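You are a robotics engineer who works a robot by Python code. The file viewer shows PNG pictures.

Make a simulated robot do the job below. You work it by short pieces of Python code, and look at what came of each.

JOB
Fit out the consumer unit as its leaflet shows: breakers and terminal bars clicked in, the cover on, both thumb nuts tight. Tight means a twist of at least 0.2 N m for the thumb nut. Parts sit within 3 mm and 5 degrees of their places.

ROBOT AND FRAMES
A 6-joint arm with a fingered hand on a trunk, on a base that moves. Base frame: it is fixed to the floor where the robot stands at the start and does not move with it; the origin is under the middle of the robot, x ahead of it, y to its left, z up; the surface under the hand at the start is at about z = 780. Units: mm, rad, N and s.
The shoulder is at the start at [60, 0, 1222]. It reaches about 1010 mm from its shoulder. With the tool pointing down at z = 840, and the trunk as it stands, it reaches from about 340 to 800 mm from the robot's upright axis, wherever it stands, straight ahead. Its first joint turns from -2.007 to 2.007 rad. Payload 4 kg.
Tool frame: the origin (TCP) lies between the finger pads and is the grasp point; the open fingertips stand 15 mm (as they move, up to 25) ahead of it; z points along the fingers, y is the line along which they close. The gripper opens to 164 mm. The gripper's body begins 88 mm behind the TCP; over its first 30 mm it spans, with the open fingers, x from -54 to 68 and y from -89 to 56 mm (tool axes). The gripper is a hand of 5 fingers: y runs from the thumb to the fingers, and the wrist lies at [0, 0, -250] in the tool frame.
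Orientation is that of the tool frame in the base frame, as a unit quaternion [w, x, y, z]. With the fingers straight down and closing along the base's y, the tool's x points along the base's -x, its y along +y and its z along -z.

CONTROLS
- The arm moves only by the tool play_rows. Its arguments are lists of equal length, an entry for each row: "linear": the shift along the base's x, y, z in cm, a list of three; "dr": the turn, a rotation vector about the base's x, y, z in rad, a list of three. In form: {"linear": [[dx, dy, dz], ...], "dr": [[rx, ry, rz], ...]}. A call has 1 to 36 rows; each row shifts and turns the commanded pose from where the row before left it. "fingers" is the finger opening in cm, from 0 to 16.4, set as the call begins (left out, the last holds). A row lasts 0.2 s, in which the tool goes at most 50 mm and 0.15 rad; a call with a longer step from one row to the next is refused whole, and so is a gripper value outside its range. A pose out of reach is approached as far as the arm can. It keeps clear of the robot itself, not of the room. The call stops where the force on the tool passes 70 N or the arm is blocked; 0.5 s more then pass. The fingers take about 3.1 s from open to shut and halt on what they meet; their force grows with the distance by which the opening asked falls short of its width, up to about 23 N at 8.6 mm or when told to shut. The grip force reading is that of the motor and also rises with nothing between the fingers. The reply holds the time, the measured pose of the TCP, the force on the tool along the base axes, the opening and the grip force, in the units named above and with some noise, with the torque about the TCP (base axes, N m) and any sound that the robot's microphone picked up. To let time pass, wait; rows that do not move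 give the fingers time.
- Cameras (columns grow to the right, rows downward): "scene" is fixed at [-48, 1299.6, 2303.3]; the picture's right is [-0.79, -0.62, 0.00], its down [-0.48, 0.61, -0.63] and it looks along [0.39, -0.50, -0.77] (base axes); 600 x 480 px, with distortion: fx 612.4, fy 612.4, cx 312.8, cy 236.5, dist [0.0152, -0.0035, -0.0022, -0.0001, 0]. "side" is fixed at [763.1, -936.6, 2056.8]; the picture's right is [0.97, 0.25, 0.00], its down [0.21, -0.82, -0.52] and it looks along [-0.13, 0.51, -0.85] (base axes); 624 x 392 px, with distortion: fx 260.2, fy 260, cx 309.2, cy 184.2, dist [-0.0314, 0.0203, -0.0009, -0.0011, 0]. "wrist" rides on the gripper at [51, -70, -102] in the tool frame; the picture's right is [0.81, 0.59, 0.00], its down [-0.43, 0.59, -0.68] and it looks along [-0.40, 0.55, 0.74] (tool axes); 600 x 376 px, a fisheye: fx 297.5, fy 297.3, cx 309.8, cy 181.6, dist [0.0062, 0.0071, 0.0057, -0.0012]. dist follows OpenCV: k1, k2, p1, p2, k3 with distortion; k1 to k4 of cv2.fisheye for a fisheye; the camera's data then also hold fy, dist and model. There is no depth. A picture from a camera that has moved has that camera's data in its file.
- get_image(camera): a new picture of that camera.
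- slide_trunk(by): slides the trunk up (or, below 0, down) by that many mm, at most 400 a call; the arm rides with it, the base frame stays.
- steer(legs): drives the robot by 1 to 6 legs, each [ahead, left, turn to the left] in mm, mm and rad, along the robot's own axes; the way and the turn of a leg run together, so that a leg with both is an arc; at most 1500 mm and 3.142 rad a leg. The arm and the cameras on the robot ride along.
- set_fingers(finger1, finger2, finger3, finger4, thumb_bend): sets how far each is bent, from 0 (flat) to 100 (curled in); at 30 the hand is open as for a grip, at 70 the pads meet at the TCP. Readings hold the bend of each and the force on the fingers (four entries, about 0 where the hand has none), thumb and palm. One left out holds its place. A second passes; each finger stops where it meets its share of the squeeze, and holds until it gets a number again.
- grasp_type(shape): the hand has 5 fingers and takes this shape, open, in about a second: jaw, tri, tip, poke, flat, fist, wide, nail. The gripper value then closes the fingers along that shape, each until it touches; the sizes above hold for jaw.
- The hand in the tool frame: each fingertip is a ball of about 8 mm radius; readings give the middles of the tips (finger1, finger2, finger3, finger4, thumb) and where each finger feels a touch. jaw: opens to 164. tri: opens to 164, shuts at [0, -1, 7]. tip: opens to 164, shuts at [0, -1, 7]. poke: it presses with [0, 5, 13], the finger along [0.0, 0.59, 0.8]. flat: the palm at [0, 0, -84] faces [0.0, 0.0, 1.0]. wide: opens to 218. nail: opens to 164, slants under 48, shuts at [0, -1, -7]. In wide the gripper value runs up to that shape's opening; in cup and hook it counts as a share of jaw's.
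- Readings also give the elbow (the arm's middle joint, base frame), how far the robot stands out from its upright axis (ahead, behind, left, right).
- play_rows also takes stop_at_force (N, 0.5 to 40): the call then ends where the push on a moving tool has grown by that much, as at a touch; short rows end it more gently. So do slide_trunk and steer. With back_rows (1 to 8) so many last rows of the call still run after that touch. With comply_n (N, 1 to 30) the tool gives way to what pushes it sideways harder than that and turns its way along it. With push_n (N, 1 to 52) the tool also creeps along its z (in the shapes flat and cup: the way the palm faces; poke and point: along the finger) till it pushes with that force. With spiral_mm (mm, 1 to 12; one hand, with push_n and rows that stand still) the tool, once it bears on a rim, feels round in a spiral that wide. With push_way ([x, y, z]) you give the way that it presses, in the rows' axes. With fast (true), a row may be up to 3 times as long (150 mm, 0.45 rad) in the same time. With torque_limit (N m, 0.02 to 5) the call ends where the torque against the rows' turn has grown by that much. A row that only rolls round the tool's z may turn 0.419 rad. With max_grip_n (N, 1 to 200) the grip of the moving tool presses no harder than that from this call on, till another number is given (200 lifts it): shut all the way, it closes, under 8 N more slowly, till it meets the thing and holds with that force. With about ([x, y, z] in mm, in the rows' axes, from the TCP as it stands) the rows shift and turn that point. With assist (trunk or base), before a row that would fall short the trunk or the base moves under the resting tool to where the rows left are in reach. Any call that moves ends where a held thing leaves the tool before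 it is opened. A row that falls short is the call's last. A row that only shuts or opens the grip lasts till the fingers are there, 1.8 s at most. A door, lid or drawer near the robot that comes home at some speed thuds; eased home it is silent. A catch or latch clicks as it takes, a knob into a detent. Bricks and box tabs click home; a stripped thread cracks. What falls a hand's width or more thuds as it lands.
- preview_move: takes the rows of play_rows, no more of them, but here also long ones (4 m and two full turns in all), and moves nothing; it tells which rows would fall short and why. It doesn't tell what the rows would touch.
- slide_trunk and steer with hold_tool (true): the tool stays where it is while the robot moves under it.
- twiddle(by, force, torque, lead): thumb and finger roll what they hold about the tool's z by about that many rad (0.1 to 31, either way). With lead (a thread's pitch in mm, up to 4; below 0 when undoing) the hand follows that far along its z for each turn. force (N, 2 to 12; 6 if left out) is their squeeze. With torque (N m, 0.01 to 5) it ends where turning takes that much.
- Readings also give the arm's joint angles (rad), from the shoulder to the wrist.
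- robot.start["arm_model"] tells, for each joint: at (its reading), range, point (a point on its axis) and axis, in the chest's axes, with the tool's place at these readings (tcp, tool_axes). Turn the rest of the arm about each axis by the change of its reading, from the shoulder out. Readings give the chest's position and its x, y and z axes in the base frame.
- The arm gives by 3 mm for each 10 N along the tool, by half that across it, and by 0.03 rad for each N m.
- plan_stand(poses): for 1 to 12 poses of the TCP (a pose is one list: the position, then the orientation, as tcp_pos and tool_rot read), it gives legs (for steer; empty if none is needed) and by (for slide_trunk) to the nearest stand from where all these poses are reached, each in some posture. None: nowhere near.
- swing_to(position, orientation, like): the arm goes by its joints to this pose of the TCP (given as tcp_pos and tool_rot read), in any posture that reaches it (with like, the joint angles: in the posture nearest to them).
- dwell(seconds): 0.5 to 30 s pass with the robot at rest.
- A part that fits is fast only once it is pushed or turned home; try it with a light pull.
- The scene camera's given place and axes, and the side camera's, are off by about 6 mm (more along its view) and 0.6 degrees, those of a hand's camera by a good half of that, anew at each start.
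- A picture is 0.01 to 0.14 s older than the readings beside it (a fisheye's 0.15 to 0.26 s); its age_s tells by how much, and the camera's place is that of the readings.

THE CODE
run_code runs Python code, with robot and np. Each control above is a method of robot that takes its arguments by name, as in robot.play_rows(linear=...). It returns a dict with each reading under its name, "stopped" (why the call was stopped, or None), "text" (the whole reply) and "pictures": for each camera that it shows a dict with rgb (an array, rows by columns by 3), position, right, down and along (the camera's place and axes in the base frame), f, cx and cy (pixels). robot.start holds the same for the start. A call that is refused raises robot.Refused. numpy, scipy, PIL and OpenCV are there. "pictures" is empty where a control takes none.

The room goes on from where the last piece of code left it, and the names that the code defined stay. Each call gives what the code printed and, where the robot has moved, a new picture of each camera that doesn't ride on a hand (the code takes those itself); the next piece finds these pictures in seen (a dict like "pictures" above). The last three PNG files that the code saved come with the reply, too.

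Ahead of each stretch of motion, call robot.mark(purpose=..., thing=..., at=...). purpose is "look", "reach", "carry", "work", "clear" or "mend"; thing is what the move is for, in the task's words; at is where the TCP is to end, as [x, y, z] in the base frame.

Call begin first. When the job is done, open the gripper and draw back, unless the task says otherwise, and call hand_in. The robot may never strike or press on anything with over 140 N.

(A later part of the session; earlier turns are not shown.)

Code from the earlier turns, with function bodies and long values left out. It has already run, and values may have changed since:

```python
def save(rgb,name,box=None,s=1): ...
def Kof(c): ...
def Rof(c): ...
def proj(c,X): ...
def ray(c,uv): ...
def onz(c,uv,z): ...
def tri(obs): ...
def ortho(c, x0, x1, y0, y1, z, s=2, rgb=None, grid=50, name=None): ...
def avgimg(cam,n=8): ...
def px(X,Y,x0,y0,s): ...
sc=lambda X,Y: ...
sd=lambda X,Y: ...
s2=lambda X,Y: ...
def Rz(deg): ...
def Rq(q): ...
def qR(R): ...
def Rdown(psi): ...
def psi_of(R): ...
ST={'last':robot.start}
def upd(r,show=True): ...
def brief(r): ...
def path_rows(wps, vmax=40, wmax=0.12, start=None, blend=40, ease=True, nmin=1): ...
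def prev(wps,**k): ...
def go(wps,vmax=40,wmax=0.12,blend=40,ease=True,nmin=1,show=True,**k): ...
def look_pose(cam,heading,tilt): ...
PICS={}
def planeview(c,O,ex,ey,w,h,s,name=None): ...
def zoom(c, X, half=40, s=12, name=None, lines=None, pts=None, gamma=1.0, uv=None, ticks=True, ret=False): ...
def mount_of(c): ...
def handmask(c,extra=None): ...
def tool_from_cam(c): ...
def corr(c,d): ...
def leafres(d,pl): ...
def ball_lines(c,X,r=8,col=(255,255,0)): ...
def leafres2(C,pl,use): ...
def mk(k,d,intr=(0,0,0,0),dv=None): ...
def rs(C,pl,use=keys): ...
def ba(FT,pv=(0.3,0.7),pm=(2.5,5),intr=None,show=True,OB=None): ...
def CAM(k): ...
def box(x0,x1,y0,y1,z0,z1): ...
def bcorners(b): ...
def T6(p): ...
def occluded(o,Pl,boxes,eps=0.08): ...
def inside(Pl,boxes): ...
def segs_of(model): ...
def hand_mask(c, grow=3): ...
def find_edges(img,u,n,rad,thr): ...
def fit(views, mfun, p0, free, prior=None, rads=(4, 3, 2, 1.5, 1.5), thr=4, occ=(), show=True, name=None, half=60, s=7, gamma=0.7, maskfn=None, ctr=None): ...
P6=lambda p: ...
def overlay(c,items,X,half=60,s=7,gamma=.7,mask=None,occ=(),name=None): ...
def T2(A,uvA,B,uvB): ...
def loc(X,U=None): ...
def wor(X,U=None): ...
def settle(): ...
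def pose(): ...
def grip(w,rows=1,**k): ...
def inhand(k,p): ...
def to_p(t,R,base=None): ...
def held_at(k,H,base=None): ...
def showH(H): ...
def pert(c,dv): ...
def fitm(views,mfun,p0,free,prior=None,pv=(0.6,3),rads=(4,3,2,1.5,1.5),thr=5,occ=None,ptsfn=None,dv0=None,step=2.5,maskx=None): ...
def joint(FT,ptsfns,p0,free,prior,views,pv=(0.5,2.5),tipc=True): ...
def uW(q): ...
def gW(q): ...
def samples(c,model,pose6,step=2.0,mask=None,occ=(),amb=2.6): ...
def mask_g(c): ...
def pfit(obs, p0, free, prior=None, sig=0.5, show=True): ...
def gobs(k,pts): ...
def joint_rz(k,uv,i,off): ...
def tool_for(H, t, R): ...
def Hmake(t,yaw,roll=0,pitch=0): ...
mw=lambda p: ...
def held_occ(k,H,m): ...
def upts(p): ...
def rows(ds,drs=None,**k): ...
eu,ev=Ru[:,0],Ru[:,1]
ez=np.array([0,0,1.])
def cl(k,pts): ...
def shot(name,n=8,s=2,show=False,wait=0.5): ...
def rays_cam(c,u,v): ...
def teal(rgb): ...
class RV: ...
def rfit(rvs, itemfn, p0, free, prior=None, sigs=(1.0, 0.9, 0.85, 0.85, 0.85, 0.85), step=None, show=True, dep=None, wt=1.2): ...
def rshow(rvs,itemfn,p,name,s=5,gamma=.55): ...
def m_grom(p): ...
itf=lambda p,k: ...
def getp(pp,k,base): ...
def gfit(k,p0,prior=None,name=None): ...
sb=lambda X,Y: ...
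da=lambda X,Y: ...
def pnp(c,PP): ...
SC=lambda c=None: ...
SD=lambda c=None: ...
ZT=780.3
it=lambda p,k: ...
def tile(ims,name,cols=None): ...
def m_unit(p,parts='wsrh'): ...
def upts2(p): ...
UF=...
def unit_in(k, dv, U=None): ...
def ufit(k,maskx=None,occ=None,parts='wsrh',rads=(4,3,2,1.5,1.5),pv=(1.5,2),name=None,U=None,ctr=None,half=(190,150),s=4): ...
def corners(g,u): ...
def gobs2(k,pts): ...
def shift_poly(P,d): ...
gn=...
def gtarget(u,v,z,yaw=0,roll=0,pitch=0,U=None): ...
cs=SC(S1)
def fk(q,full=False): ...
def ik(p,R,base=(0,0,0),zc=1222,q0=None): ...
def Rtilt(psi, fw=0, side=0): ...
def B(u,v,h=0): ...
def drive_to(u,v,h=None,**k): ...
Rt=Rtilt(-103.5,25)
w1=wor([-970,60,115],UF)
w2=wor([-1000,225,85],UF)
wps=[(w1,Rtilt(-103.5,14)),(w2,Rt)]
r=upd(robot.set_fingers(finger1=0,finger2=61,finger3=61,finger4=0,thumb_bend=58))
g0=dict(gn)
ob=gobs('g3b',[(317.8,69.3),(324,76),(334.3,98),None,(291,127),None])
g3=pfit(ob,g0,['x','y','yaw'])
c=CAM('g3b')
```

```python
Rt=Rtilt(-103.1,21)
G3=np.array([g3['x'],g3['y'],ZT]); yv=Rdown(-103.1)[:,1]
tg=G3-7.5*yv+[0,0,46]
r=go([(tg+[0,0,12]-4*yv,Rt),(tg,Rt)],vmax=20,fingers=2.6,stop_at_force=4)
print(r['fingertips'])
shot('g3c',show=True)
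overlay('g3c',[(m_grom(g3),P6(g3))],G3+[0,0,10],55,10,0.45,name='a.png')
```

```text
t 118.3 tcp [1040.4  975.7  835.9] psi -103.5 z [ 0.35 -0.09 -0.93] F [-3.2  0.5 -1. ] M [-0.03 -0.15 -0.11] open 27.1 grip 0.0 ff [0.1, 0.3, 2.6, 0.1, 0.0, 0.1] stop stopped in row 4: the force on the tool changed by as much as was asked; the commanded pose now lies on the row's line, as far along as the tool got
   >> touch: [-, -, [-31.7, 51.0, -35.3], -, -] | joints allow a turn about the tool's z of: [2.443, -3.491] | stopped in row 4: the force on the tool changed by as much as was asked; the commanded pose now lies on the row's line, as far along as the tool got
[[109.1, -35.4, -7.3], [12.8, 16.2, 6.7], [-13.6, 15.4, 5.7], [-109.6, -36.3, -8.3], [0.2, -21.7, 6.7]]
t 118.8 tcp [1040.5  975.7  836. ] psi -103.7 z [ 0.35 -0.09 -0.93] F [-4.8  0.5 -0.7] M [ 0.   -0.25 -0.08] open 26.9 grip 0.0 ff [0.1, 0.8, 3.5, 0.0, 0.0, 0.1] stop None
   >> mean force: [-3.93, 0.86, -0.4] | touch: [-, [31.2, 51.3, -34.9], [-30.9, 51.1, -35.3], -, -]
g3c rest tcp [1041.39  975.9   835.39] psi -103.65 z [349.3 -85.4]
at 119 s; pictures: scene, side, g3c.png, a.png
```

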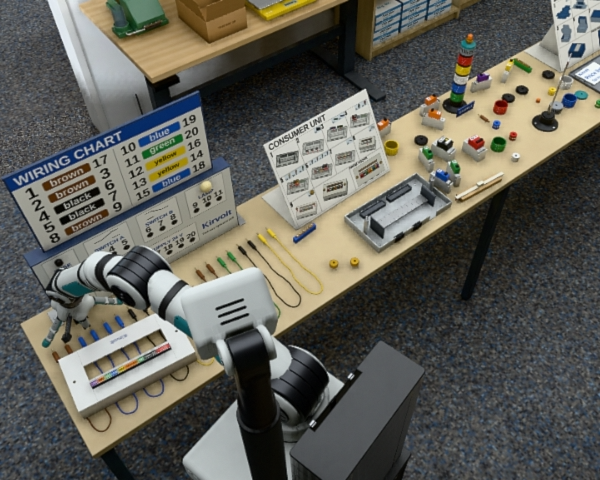

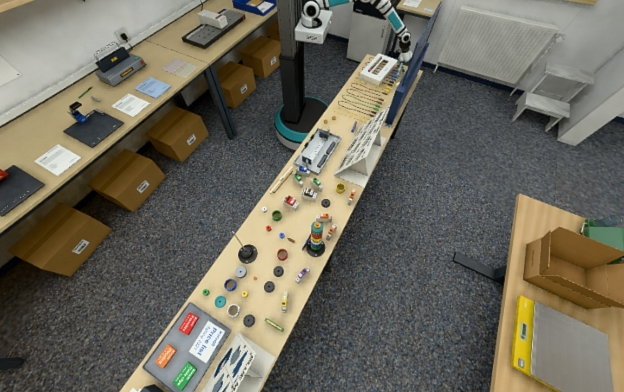

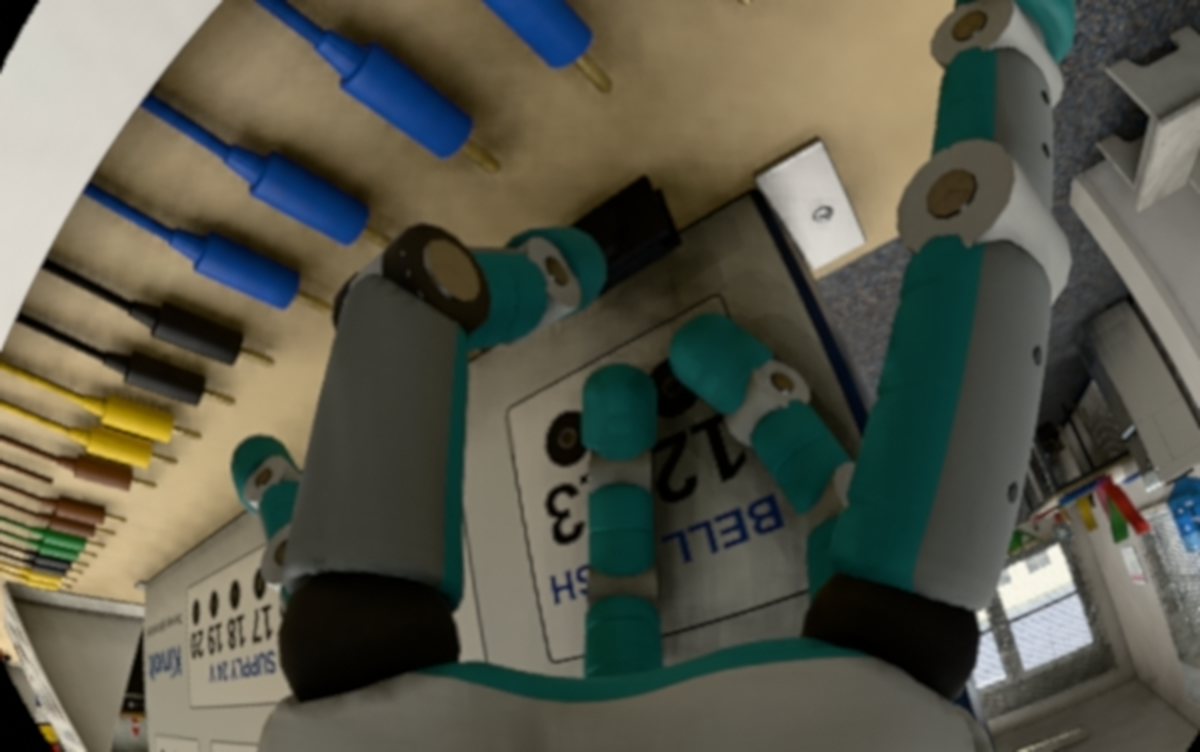

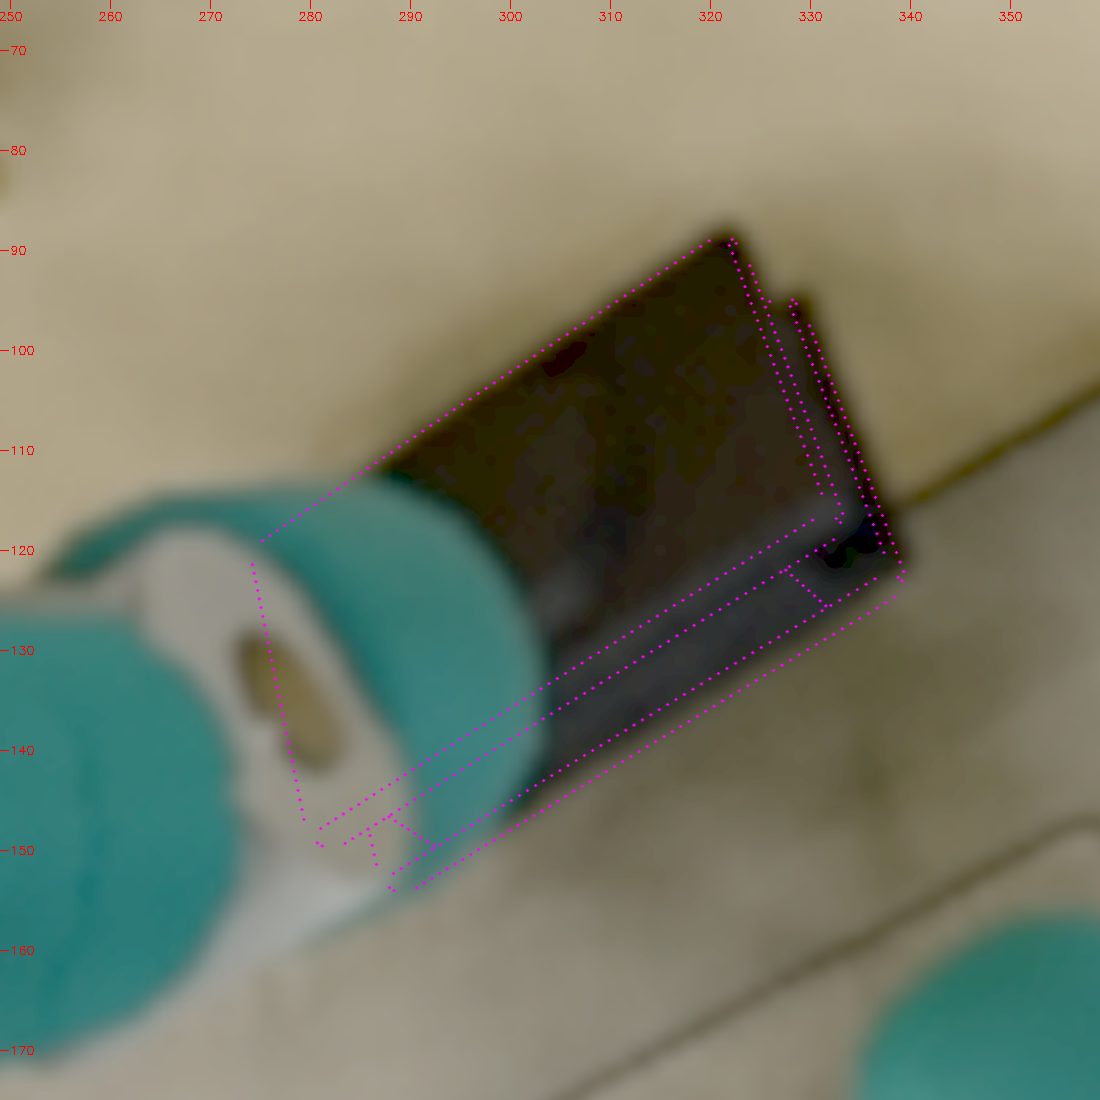

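```python
c=CAM('g3c')
def on_plane(c,uv,P0,n):
    d=ray(c,uv); o=np.array(c['position'],float)
    if isinstance(d,tuple): o,d=d
    return o+d*((P0-o)@n)/(d@n)
zoom(c,None,60,8,'a.png',uv=(90,315),gamma=0.6)
zoom(CAM('g3b'),None,60,8,'b.png',uv=(90,315),gamma=0.6)
for uv in [(375.5,96),(338,116),(236,179),(123,255.5)]:
    print(uv,loc(onz(c,uv,ZT),UF).round(1))
print(loc(pose()[0],UF))
```

```text
a.png origin (30, 255) scale 8
b.png origin (30, 255) scale 8
(375.5, 96) [-1036.3   283.6     0.5]
(338, 116) [-1008.    282.1     0.5]
(236, 179) [-912.8  282.4    0.5]
(123, 255.5) [-696.7  283.7    0.5]
[-996.29  243.67   55.58]
at 119 s; pictures: a.png, b.png
```

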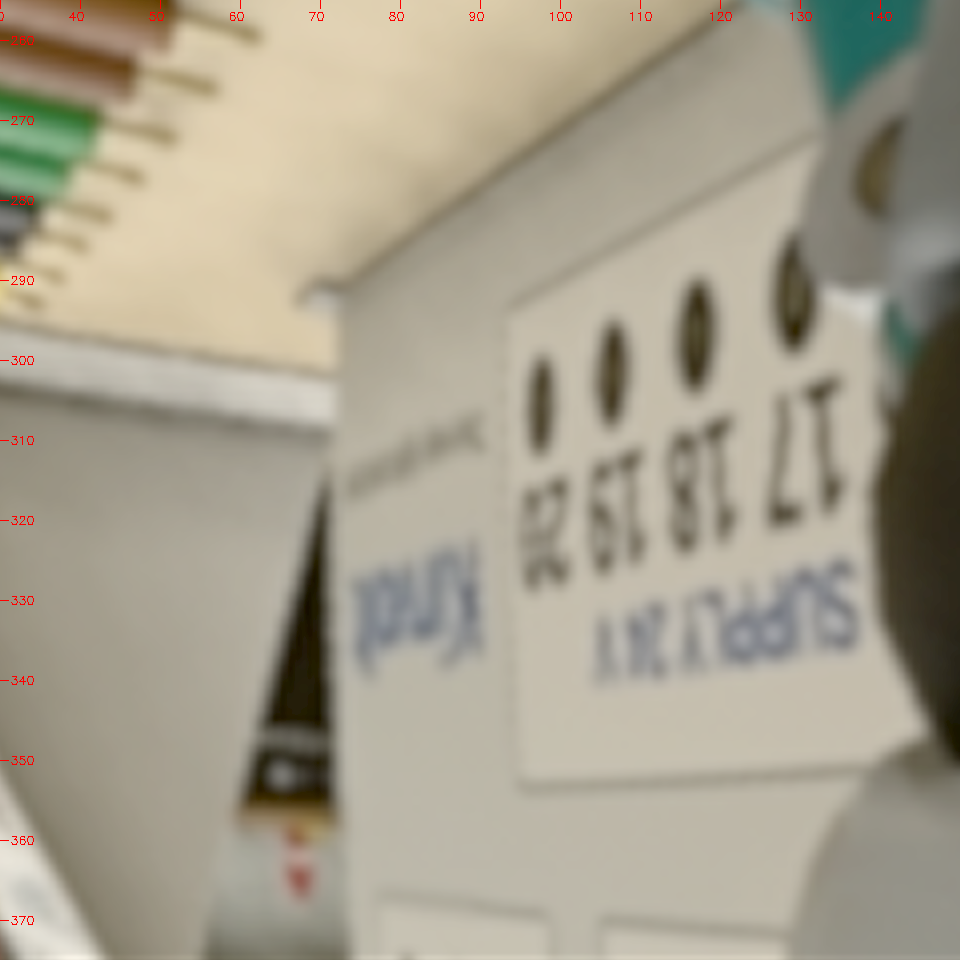

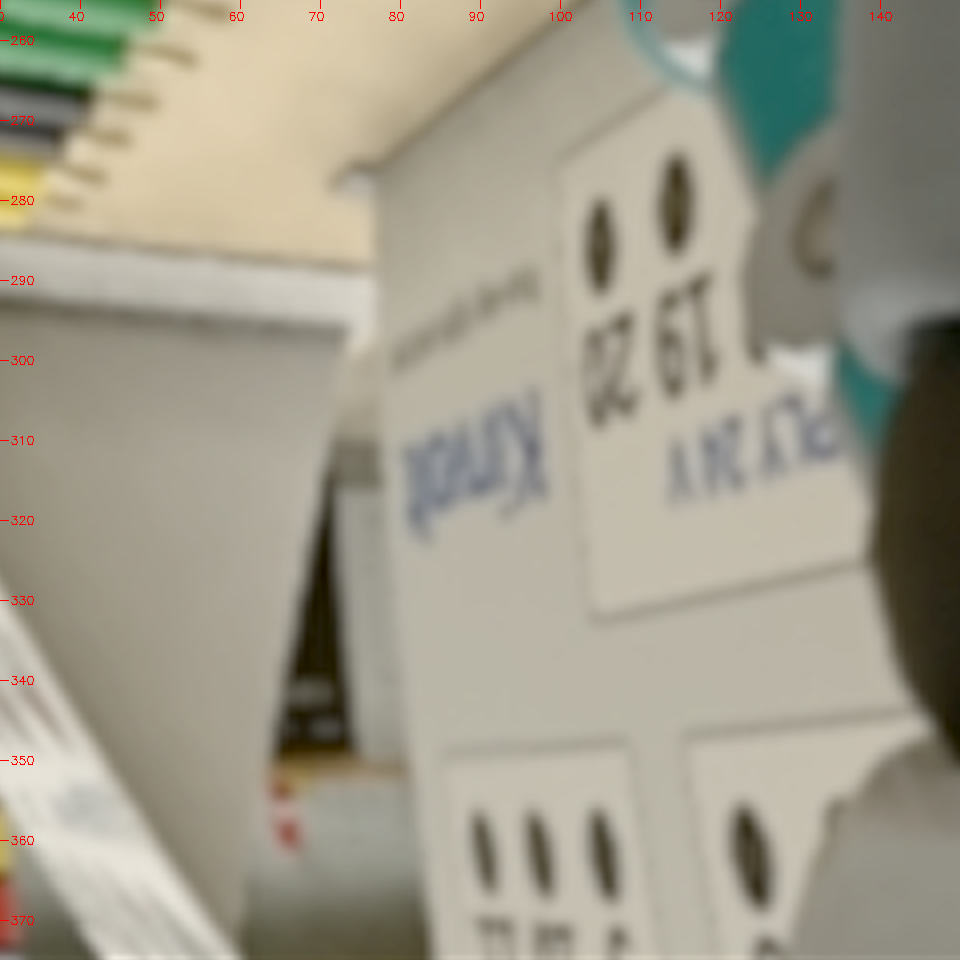

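```python
P0=wor([-421,280,0],UF)
for k,uvs in [('g3c',[(72.5,291.5),(71.5,320),(72,350),(74,374)]),('g3b',[(77,277),(78,320),(81.5,350),(84,374)])]:
    for uv in uvs: print(k,loc(on_plane(CAM(k),uv,P0,eu),UF).round(1))
# sockets, triangulated between the two wrist views
for a,b in [((286.7,185.2),(283.5,219)),((350,119.7),(360,147)),((258.5,175),(254,205))]:
    X=tri([(CAM('g3b'),a),(CAM('g3c'),b)]); print(loc(X[0],UF),X[1])
print(ST['last']['bend'] if 'bend' in ST['last'] else None, ST['last']['touch'])
```

```text
g3c [-421.   286.1   -1.3]
g3c [-421.   285.    54.9]
g3c [-421.   284.6  112.2]
g3c [-421.   285.6  157.2]
g3b [-421.   287.6   -0.2]
g3b [-421.   285.7   85.8]
g3b [-421.   286.9  143.8]
g3b [-421.   285.4  189.7]
[-947.21  287.29   48.81] [array([-0.3, -0.2]), array([0.3, 0.2])]
[-1010.96   292.91    22.89] [array([0.9, 0.2]), array([-1.1, -0.2])]
[-922.59  288.55   26.57] [array([-0.1, -0.1]), array([0.1, 0.2])]
[7.0, 64.0, 64.0, 0.0, 63.0] [None, [31.2, 51.3, -34.9], [-30.9, 51.1, -35.3], None, None]
at 119 s; pictures: none, as the robot has not moved
```

```python
Rt=Rtilt(-103.1,31)
p,R_=pose()
tg=G3-8.0*yv+[0,0,42]
r=go([(tg,Rt)],vmax=6,wmax=0.05)
r=upd(robot.set_fingers(finger1=0,finger2=64,finger3=64,finger4=0,thumb_bend=65))
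print(r['fingertips'],r['bend'])
shot('g3d',show=True,wait=0)
overlay('g3d',[(m_grom(g3),P6(g3))],G3+[0,0,10],55,10,0.45,name='a.png')
p,R_=pose()
for t_ in r['fingertips']: print(loc(p+R_@t_,UF)-loc(G3,UF))
```

```text
t 120.3 tcp [1047.6  973.4  826. ] psi -103.0 z [ 0.5  -0.12 -0.86] F [-8.9  2.9  3.3] M [-0.13 -0.26 -0.09] open 27.7 grip 0.2 ff [0.0, 2.4, 7.1, 0.0, 0.1, 0.1] stop None
   >> touch: [-, [21.7, 36.2, -4.3], [-21.0, 35.8, -4.1], -, -] | joints allow a turn about the tool's z of: [1.92, -4.189]
t 121.2 tcp [1046.6  973.3  824.3] psi -102.9 z [ 0.5  -0.12 -0.86] F [-10.6   4.    0.2] M [-0.14 -0.22 -0.07] open 101.0 grip 5.6 ff [0.1, 1.9, 8.4, 0.0, 0.0, 0.0] stop None
   >> mean force: [-7.92, 2.92, 1.31] | touch: [-, [22.3, 36.8, -3.2], [-21.2, 37.3, -5.1], -, -]
[[112.9, -37.6, -12.2], [12.5, 16.2, 5.8], [-11.0, 14.8, 3.1], [-116.2, -38.4, -14.2], [0.4, -17.8, 6.5]] [0.0, 64.0, 67.0, 0.0, 66.0]
g3d rest tcp [1046.17  972.86  822.86] psi -103.13 z [ 501.3 -117.7]
[-112.06  -49.17   33.58]
[-12.7    8.05  45.93]
[10.84  5.89 47.54]
[117.03 -46.69  35.05]
[ -0.06 -20.51  27.83]
at 121 s; pictures: scene, side, g3d.png, a.png
```

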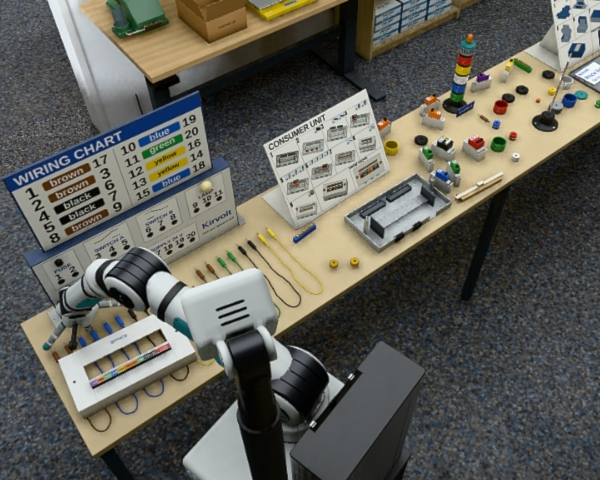

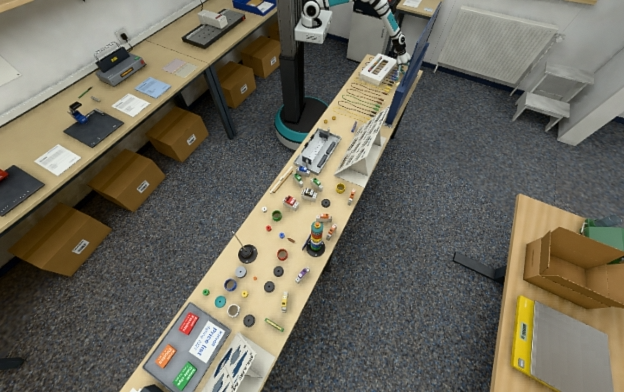

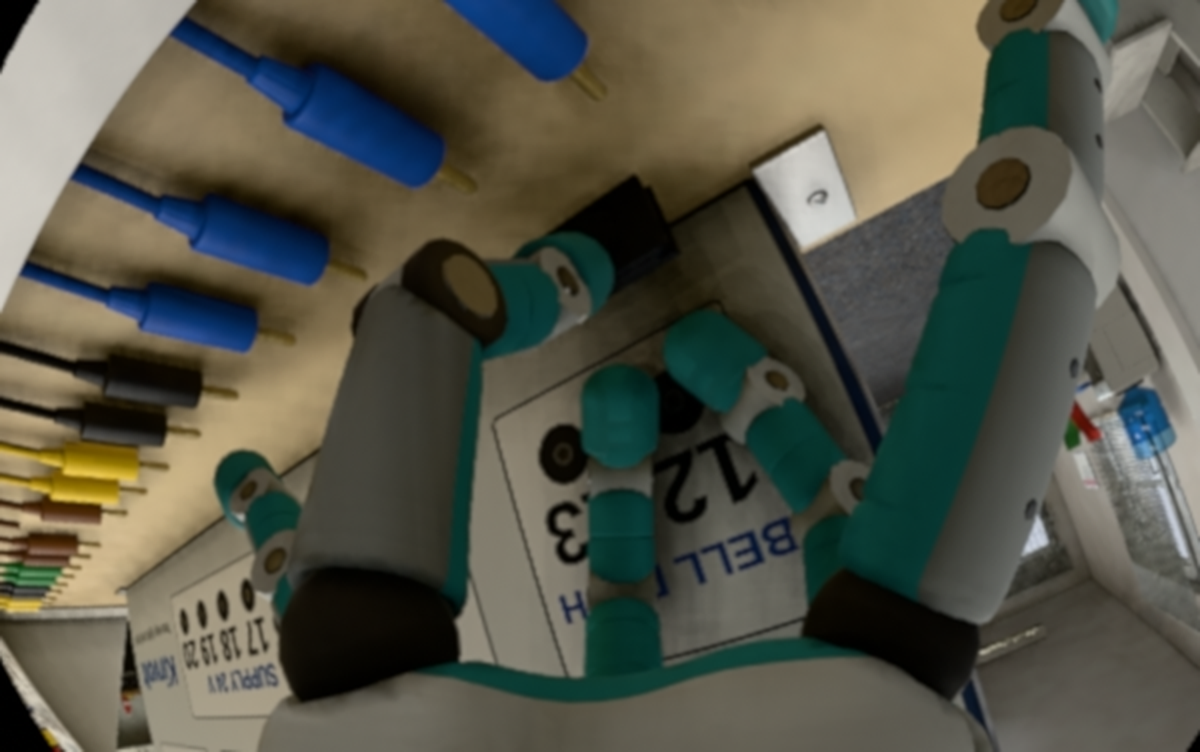

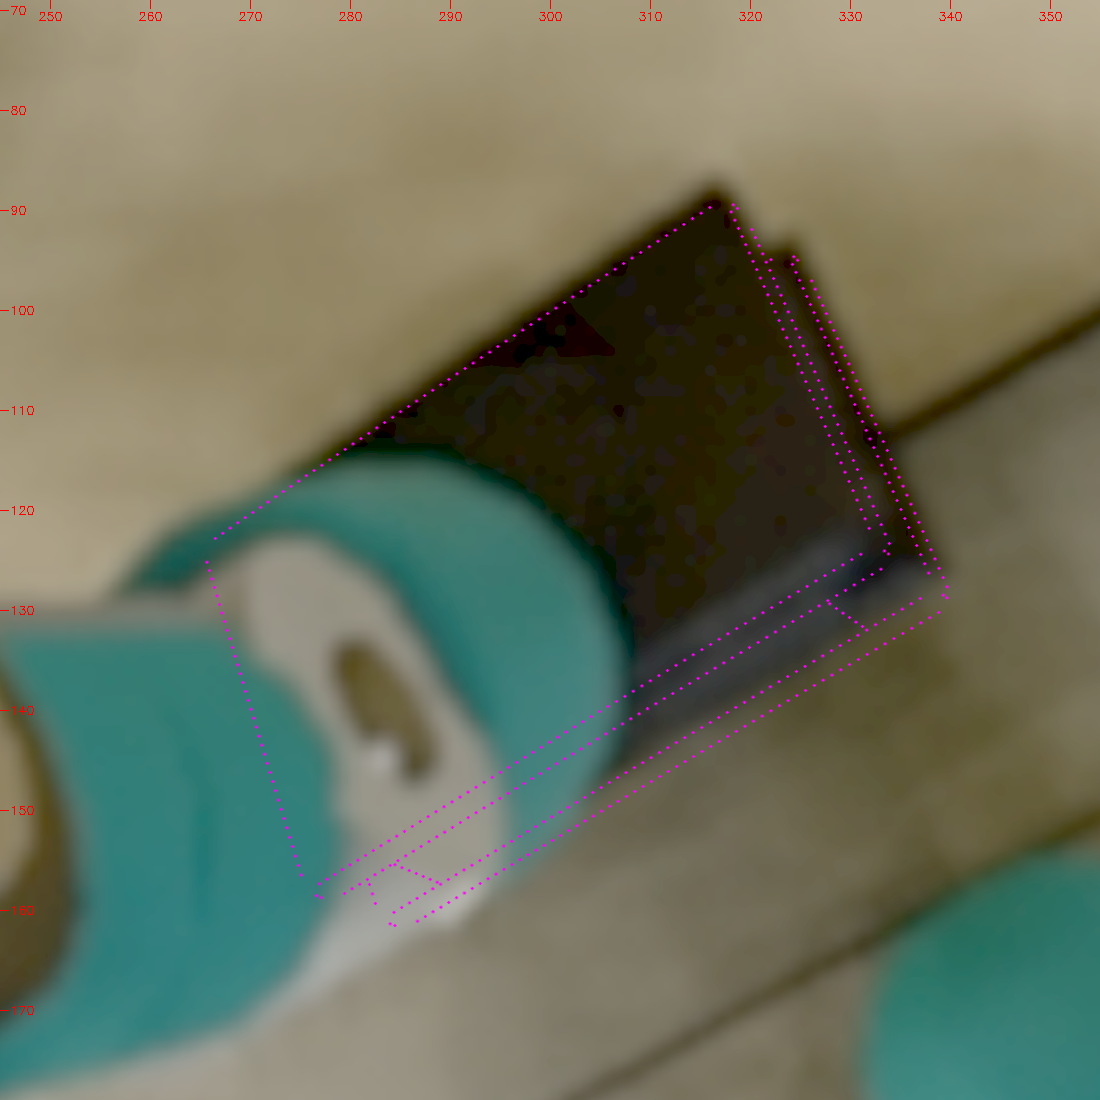

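```python
r=rows([-3.0*yv-1*ez, -5*ez,-3*ez])
print(r['fingertips'])
r=rows([-1.5*ez]*6,stop_at_force=2)
shot('g3e',show=False)
print(r['fingertips'])
overlay('g3e',[(m_grom(g3),P6(g3))],G3+[0,0,10],55,10,0.45,name='a.png')
p,R_=pose()
for t_ in ST['last']['fingertips']: print(loc(p+R_@t_,UF)-loc(G3,UF))
```

```text
t 122.5 tcp [1045.9  971.2  814.6] psi -102.9 z [ 0.5  -0.11 -0.86] F [ 0.   0.1 -0.7] M [ 0.01 -0.02  0.03] open 99.7 grip 0.2 ff [0.0, 0.1, 0.3, 0.0, 0.0, 0.0] stop stopped in row 3: the held thing left the tool; the commanded pose is now the measured one
   >> joints allow a turn about the tool's z of: [1.745, -4.189] | stopped in row 3: the held thing left the tool; the commanded pose is now the measured one
[[112.3, -35.8, -10.5], [12.8, 15.8, 6.2], [-12.4, 14.4, 6.1], [-117.4, -38.2, -15.2], [0.4, -17.8, 6.5]]
t 124.0 tcp [1045.6  972.7  810.7] psi -103.1 z [ 0.5  -0.11 -0.86] F [-1.3  0.1 -0.9] M [ 0.03 -0.04  0.  ] open 98.7 grip 0.7 ff [0.0, 0.0, 1.8, 0.0, 0.0, 0.0] stop stopped in row 5: the force on the tool changed by as much as was asked; the commanded pose now lies on the row's line, as far along as the tool got
   >> touch: [-, -, [-22.2, 36.6, -3.9], -, -] | joints allow a turn about the tool's z of: [1.745, -4.189] | stopped in row 5: the force on the tool changed by as much as was asked; the commanded pose now lies on the row's line, as far along as the tool got
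t 124.5 tcp [1045.5  972.6  810.8] psi -103.1 z [ 0.5  -0.11 -0.86] F [-2.   0.1 -0.5] M [ 0.07 -0.06 -0.07] open 98.7 grip 1.0 ff [0.0, 0.0, 2.2, 0.0, 0.0, 0.0] stop None
   >> mean force: [-2.4, 0.64, -0.63] | touch: [-, -, [-22.5, 36.0, -3.9], -, -]
g3e rest tcp [1045.42  971.83  810.64] psi -103.08 z [ 499.7 -114.1]
[[111.0, -35.7, -10.0], [12.1, 15.7, 5.9], [-11.8, 15.6, 5.7], [-117.4, -38.2, -15.2], [0.4, -17.8, 6.5]]
[-108.97  -47.12   20.81]
[-11.14   7.19  33.34]
[12.76  7.49 33.42]
[119.49 -47.23  23.62]
[  1.11 -21.02  15.63]
at 125 s; pictures: scene, side, a.png
```

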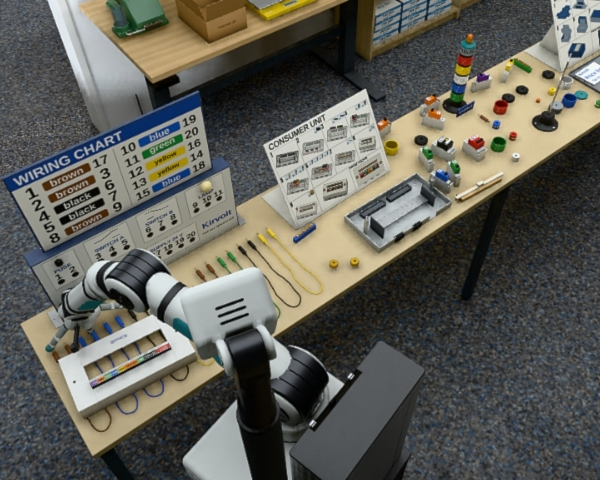

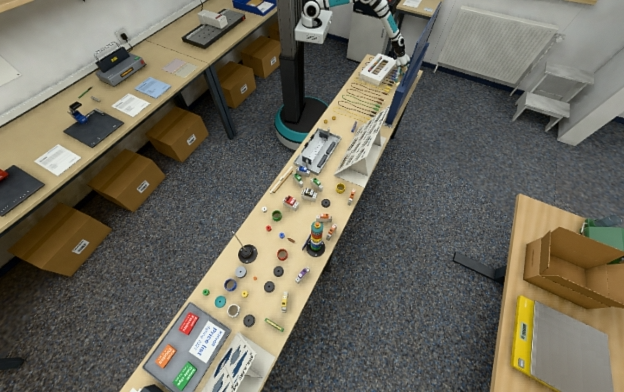

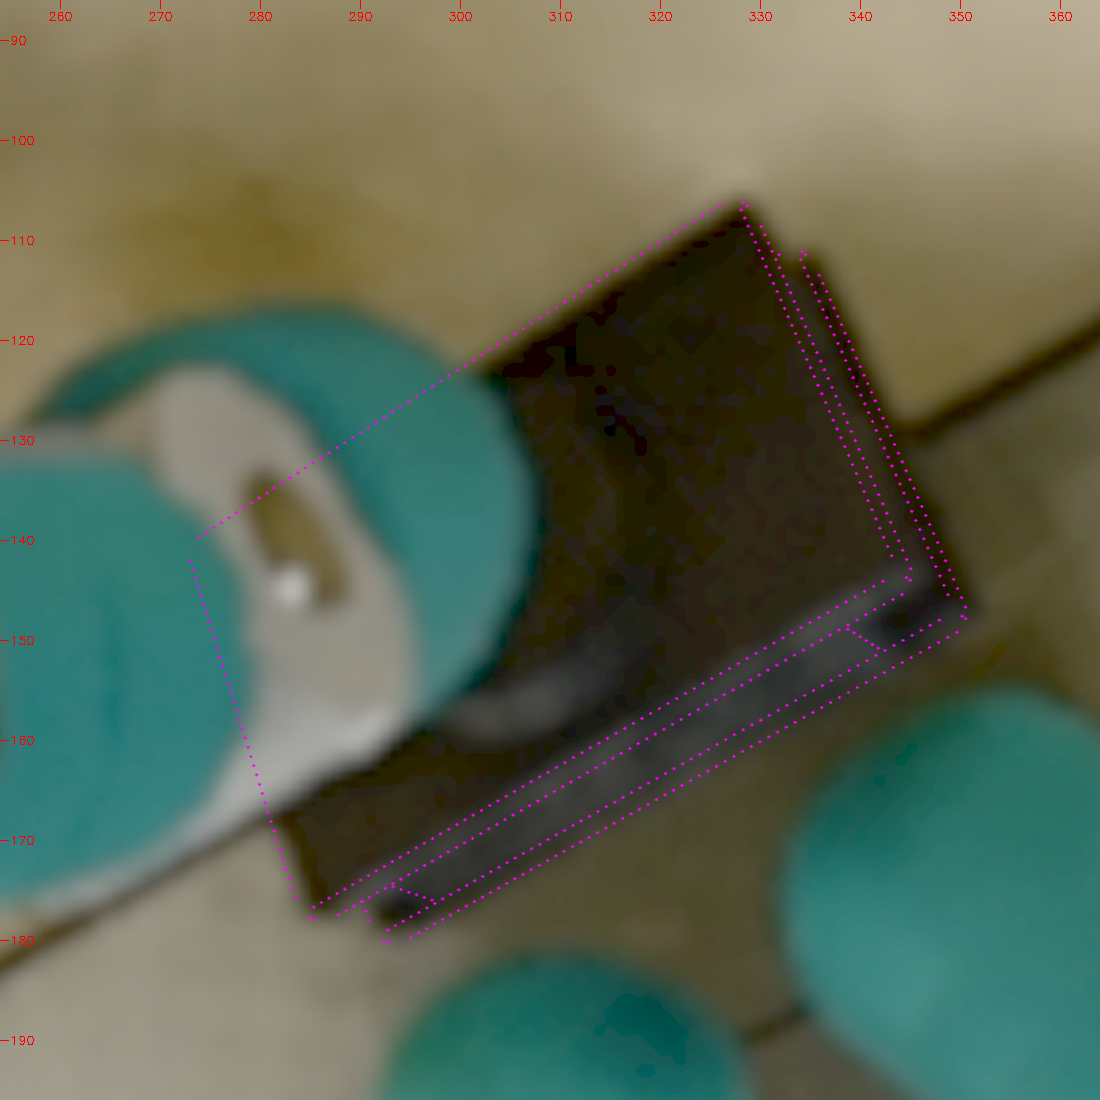

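```python
r=rows([-1.3*ez,-1.3*ez,-1.0*ez])
print(r['fingertips'])
r=upd(robot.set_fingers(finger2=65,finger3=65,thumb_bend=72))
print(r['fingertips'],r['bend'],r['touch'])
shot('g3f',show=False,wait=0)
overlay('g3f',[(m_grom(g3),P6(g3))],G3+[0,0,10],55,10,0.45,name='a.png')
p,R_=pose()
for t_ in ST['last']['fingertips']: print(loc(p+R_@t_,UF)-loc(G3,UF))
```

```text
t 125.6 tcp [1045.3  973.   809.9] psi -103.1 z [ 0.5  -0.12 -0.86] F [-4.5  3.  -0.4] M [-0.1  -0.1  -0.07] open 98.7 grip 2.7 ff [0.1, 0.1, 4.9, 0.0, 0.0, 0.0] stop None
   >> touch: [-, -, [-21.9, 38.4, -3.9], -, -] | joints allow a turn about the tool's z of: [1.745, -4.189]
[[111.0, -35.7, -10.0], [12.1, 15.7, 5.9], [-12.2, 17.4, 6.2], [-117.4, -38.2, -15.2], [0.4, -17.8, 6.5]]
t 126.9 tcp [1046.4  971.9  810.1] psi -103.1 z [ 0.5  -0.12 -0.86] F [-0.2 -0.5  2.3] M [ 0.06 -0.03  0.  ] open 101.8 grip 2.6 ff [0.1, 2.2, 0.0, 0.0, 1.7, 0.1] stop None
   >> mean force: [-1.08, 0.33, 1.41] | touch: [-, [13.3, 11.5, 14.8], -, -, [1.1, 0.9, 10.4]]
[[111.0, -35.7, -10.0], [11.0, 15.5, 7.1], [-16.4, 14.9, 6.3], [-117.4, -38.2, -15.2], [0.1, -3.1, 3.7]] [5.0, 64.0, 63.0, 0.0, 70.0] [None, [13.3, 11.5, 14.8], None, None, [1.1, 0.9, 10.4]]
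g3f rest tcp [1045.1   972.06  808.34] psi -103.03 z [ 499.8 -116.5]
[-109.1   -47.43   18.23]
[-10.19   7.29  29.9 ]
[17.23  6.91 30.29]
[119.35 -47.66  21.57]
[  1.07 -10.2   23.28]
at 127 s; pictures: scene, side, a.png
```

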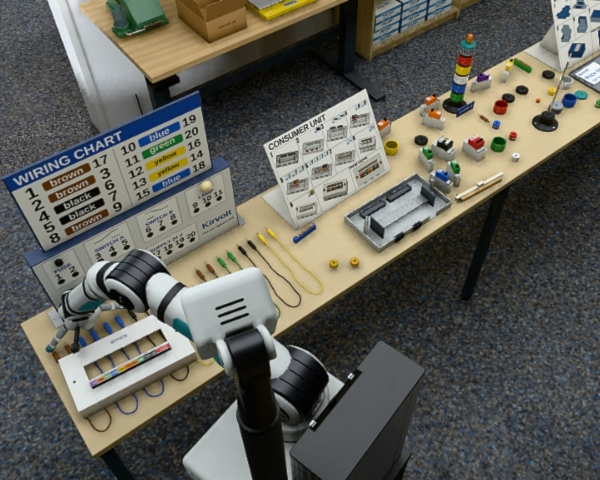

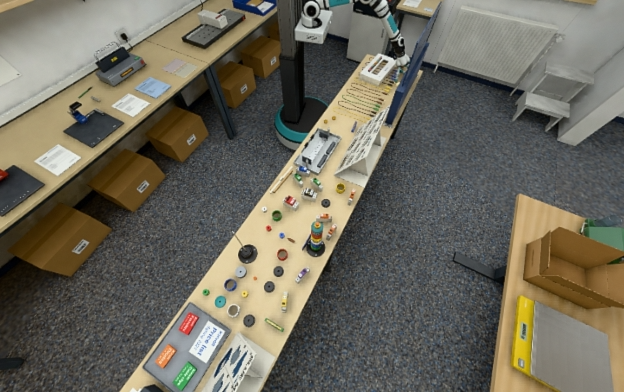

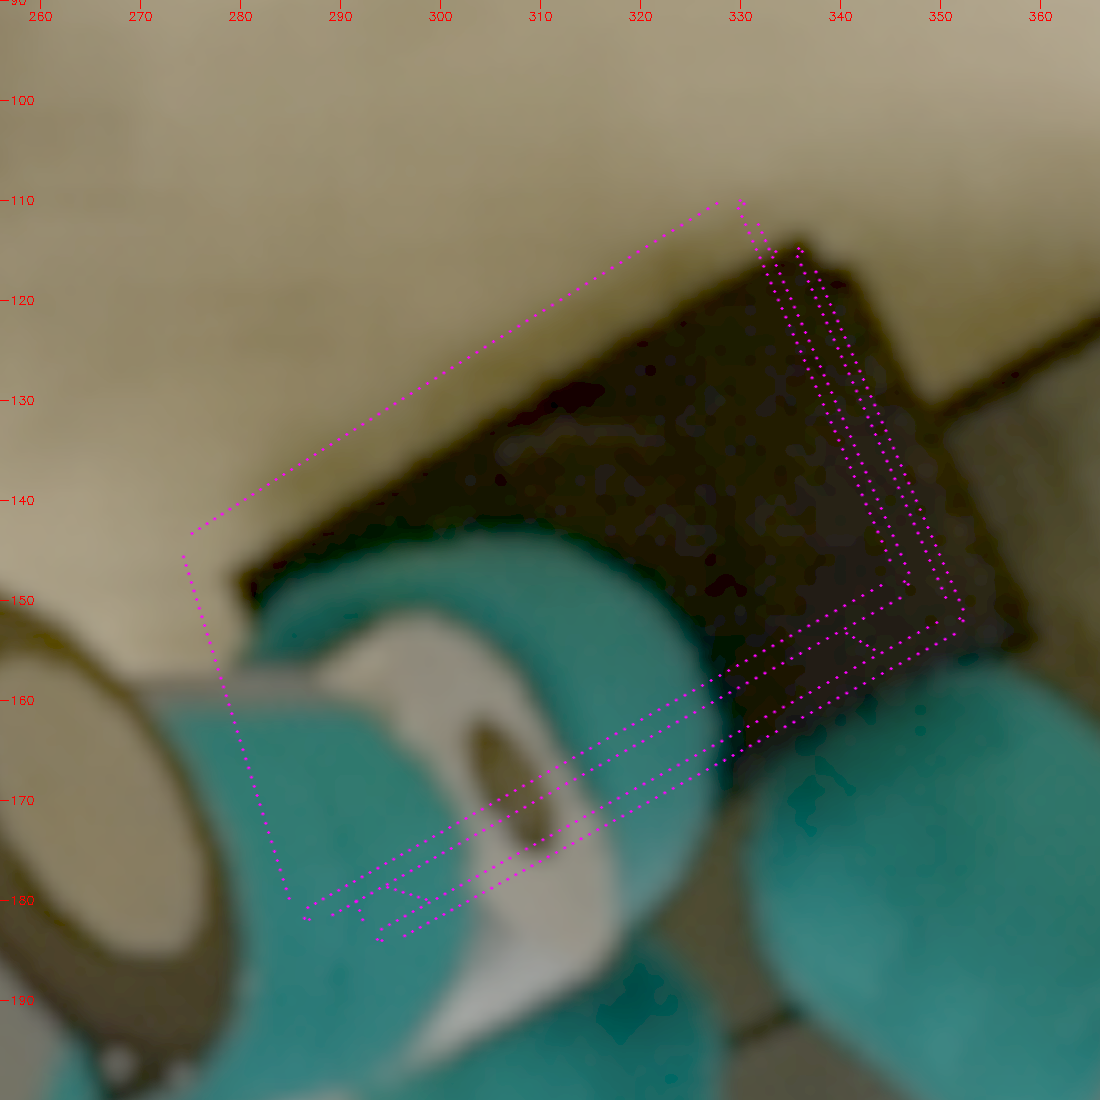

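```python
ob=gobs('g3f',[(336,113.2),(341.2,116.8),(360,154.5),None,None,(279,147.5)])
g3b_=pfit(ob,g3,['x','y','z','yaw','roll'],prior=dict(z=1.0,roll=10))
print(loc([g3b_['x'],g3b_['y'],g3b_['z']],UF)-loc(G3,UF))
overlay('g3f',[(m_grom(g3b_),P6(g3b_))],G3+[0,0,10],60,9,0.35,name='a.png')
save(PICS['g3f']['rgb'],'b.png',None,2)
p,R_=pose()
for t_ in ST['last']['touch']:
    if t_ is not None: print(loc(p+R_@t_,UF)-loc(G3,UF))
```

```text
pfit x=1057.74(0.79) y=971.57(0.48) z=781.54(0.54) yaw=75.40(1.00) roll=8.58(2.60) res [-0.0, 0.0, -0.7, -0.3, 0.1, 0.7, 0.6, -0.6]
[-1.48  2.94  1.24]
[-12.49   7.76  21.23]
[-0.06 -3.35 19.58]
at 127 s; pictures: a.png, b.png
```

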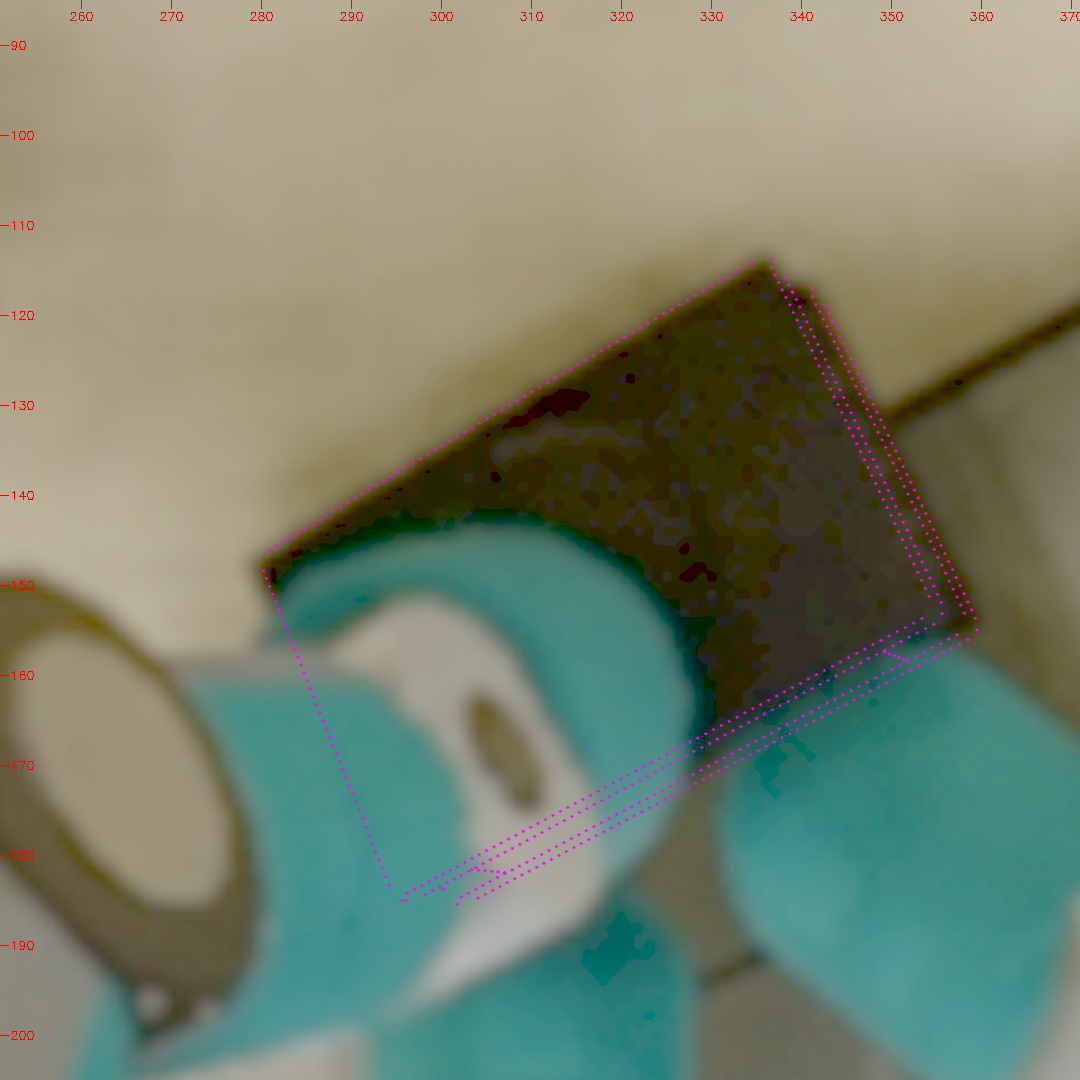

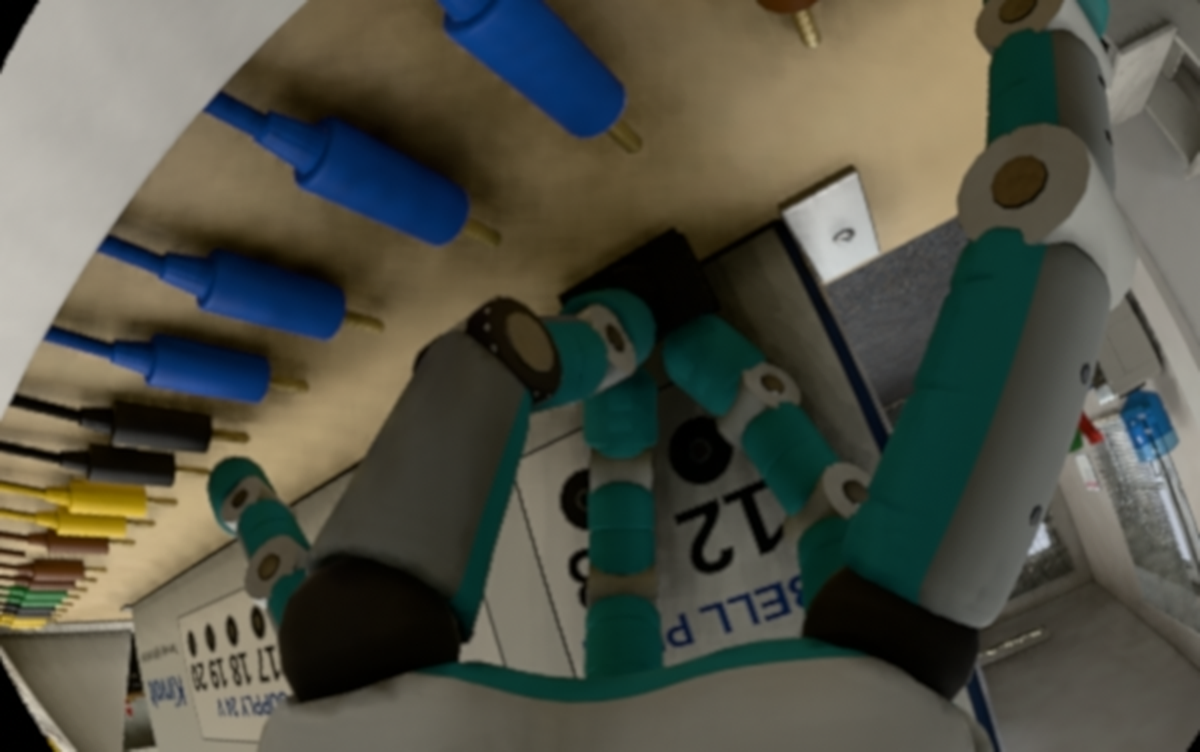

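```python
robot.mark(purpose='mend', thing='grommet 3: slide it out past the end of the board', at=wor([-1080,240,29],UF).tolist())
ul=-Rdown(-104.4)[:,0]*0  # placeholder
ds=[-1.6*ev,-1.6*ev]+[-5*eu-0.8*ev]*4
r=rows(ds,push_n=4,push_way=[0,0,-1])
print(r['fingertips'],r['bend'],r['touch'])
shot('g3g',show=False)
p,R_=pose()
gh=held_at('g3g',inhand('g3f',g3b_),g3b_)
overlay('g3g',[(m_grom(gh),P6(gh))],[gh['x'],gh['y'],792],60,9,0.35,name='a.png')
for t_ in ST['last']['touch']:
    if t_ is not None: print(loc(p+R_@t_,UF)-loc(G3,UF))
```

```text
t 128.6 tcp [1045.2  992.2  809.7] psi -103.2 z [ 0.5  -0.11 -0.86] F [ 0.4 -0.1  7.4] M [ 0.03 -0.11  0.01] open 102.1 grip 4.5 ff [0.0, 4.0, 2.6, 0.0, 1.7, 0.0] stop None
   >> touch: [-, [11.8, 11.5, 13.8], [-15.5, 11.9, 16.4], -, [1.3, -0.5, 12.1]] | joints allow a turn about the tool's z of: [1.745, -4.189]
[[111.0, -35.7, -10.0], [12.1, 14.3, 8.3], [-15.4, 15.5, 9.0], [-117.4, -38.2, -15.2], [0.5, -0.4, 3.9]] [5.0, 64.0, 63.0, 0.0, 70.0] [None, [11.8, 11.5, 13.8], [-15.5, 11.9, 16.4], None, [1.3, -0.5, 12.1]]
t 129.1 tcp [1045.2  992.3  809.7] psi -103.2 z [ 0.5  -0.11 -0.86] F [-1.1 -0.7  7.2] M [-0.01 -0.07 -0.01] open 102.1 grip 4.9 ff [0.0, 4.3, 2.4, 0.0, 1.8, 0.0] stop None
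   >> mean force: [-0.03, -0.95, 6.95] | touch: [-, [13.4, 10.8, 14.0], [-15.6, 11.4, 16.0], -, [0.9, 0.2, 12.5]]
g3g rest tcp [1045.09  993.29  809.17] psi -103.23 z [ 504.  -116.7]
[-33.13   1.6   22.49]
[-4.17  3.66 21.05]
[-20.47  -8.03  18.27]
at 129 s; pictures: scene, side, a.png
```

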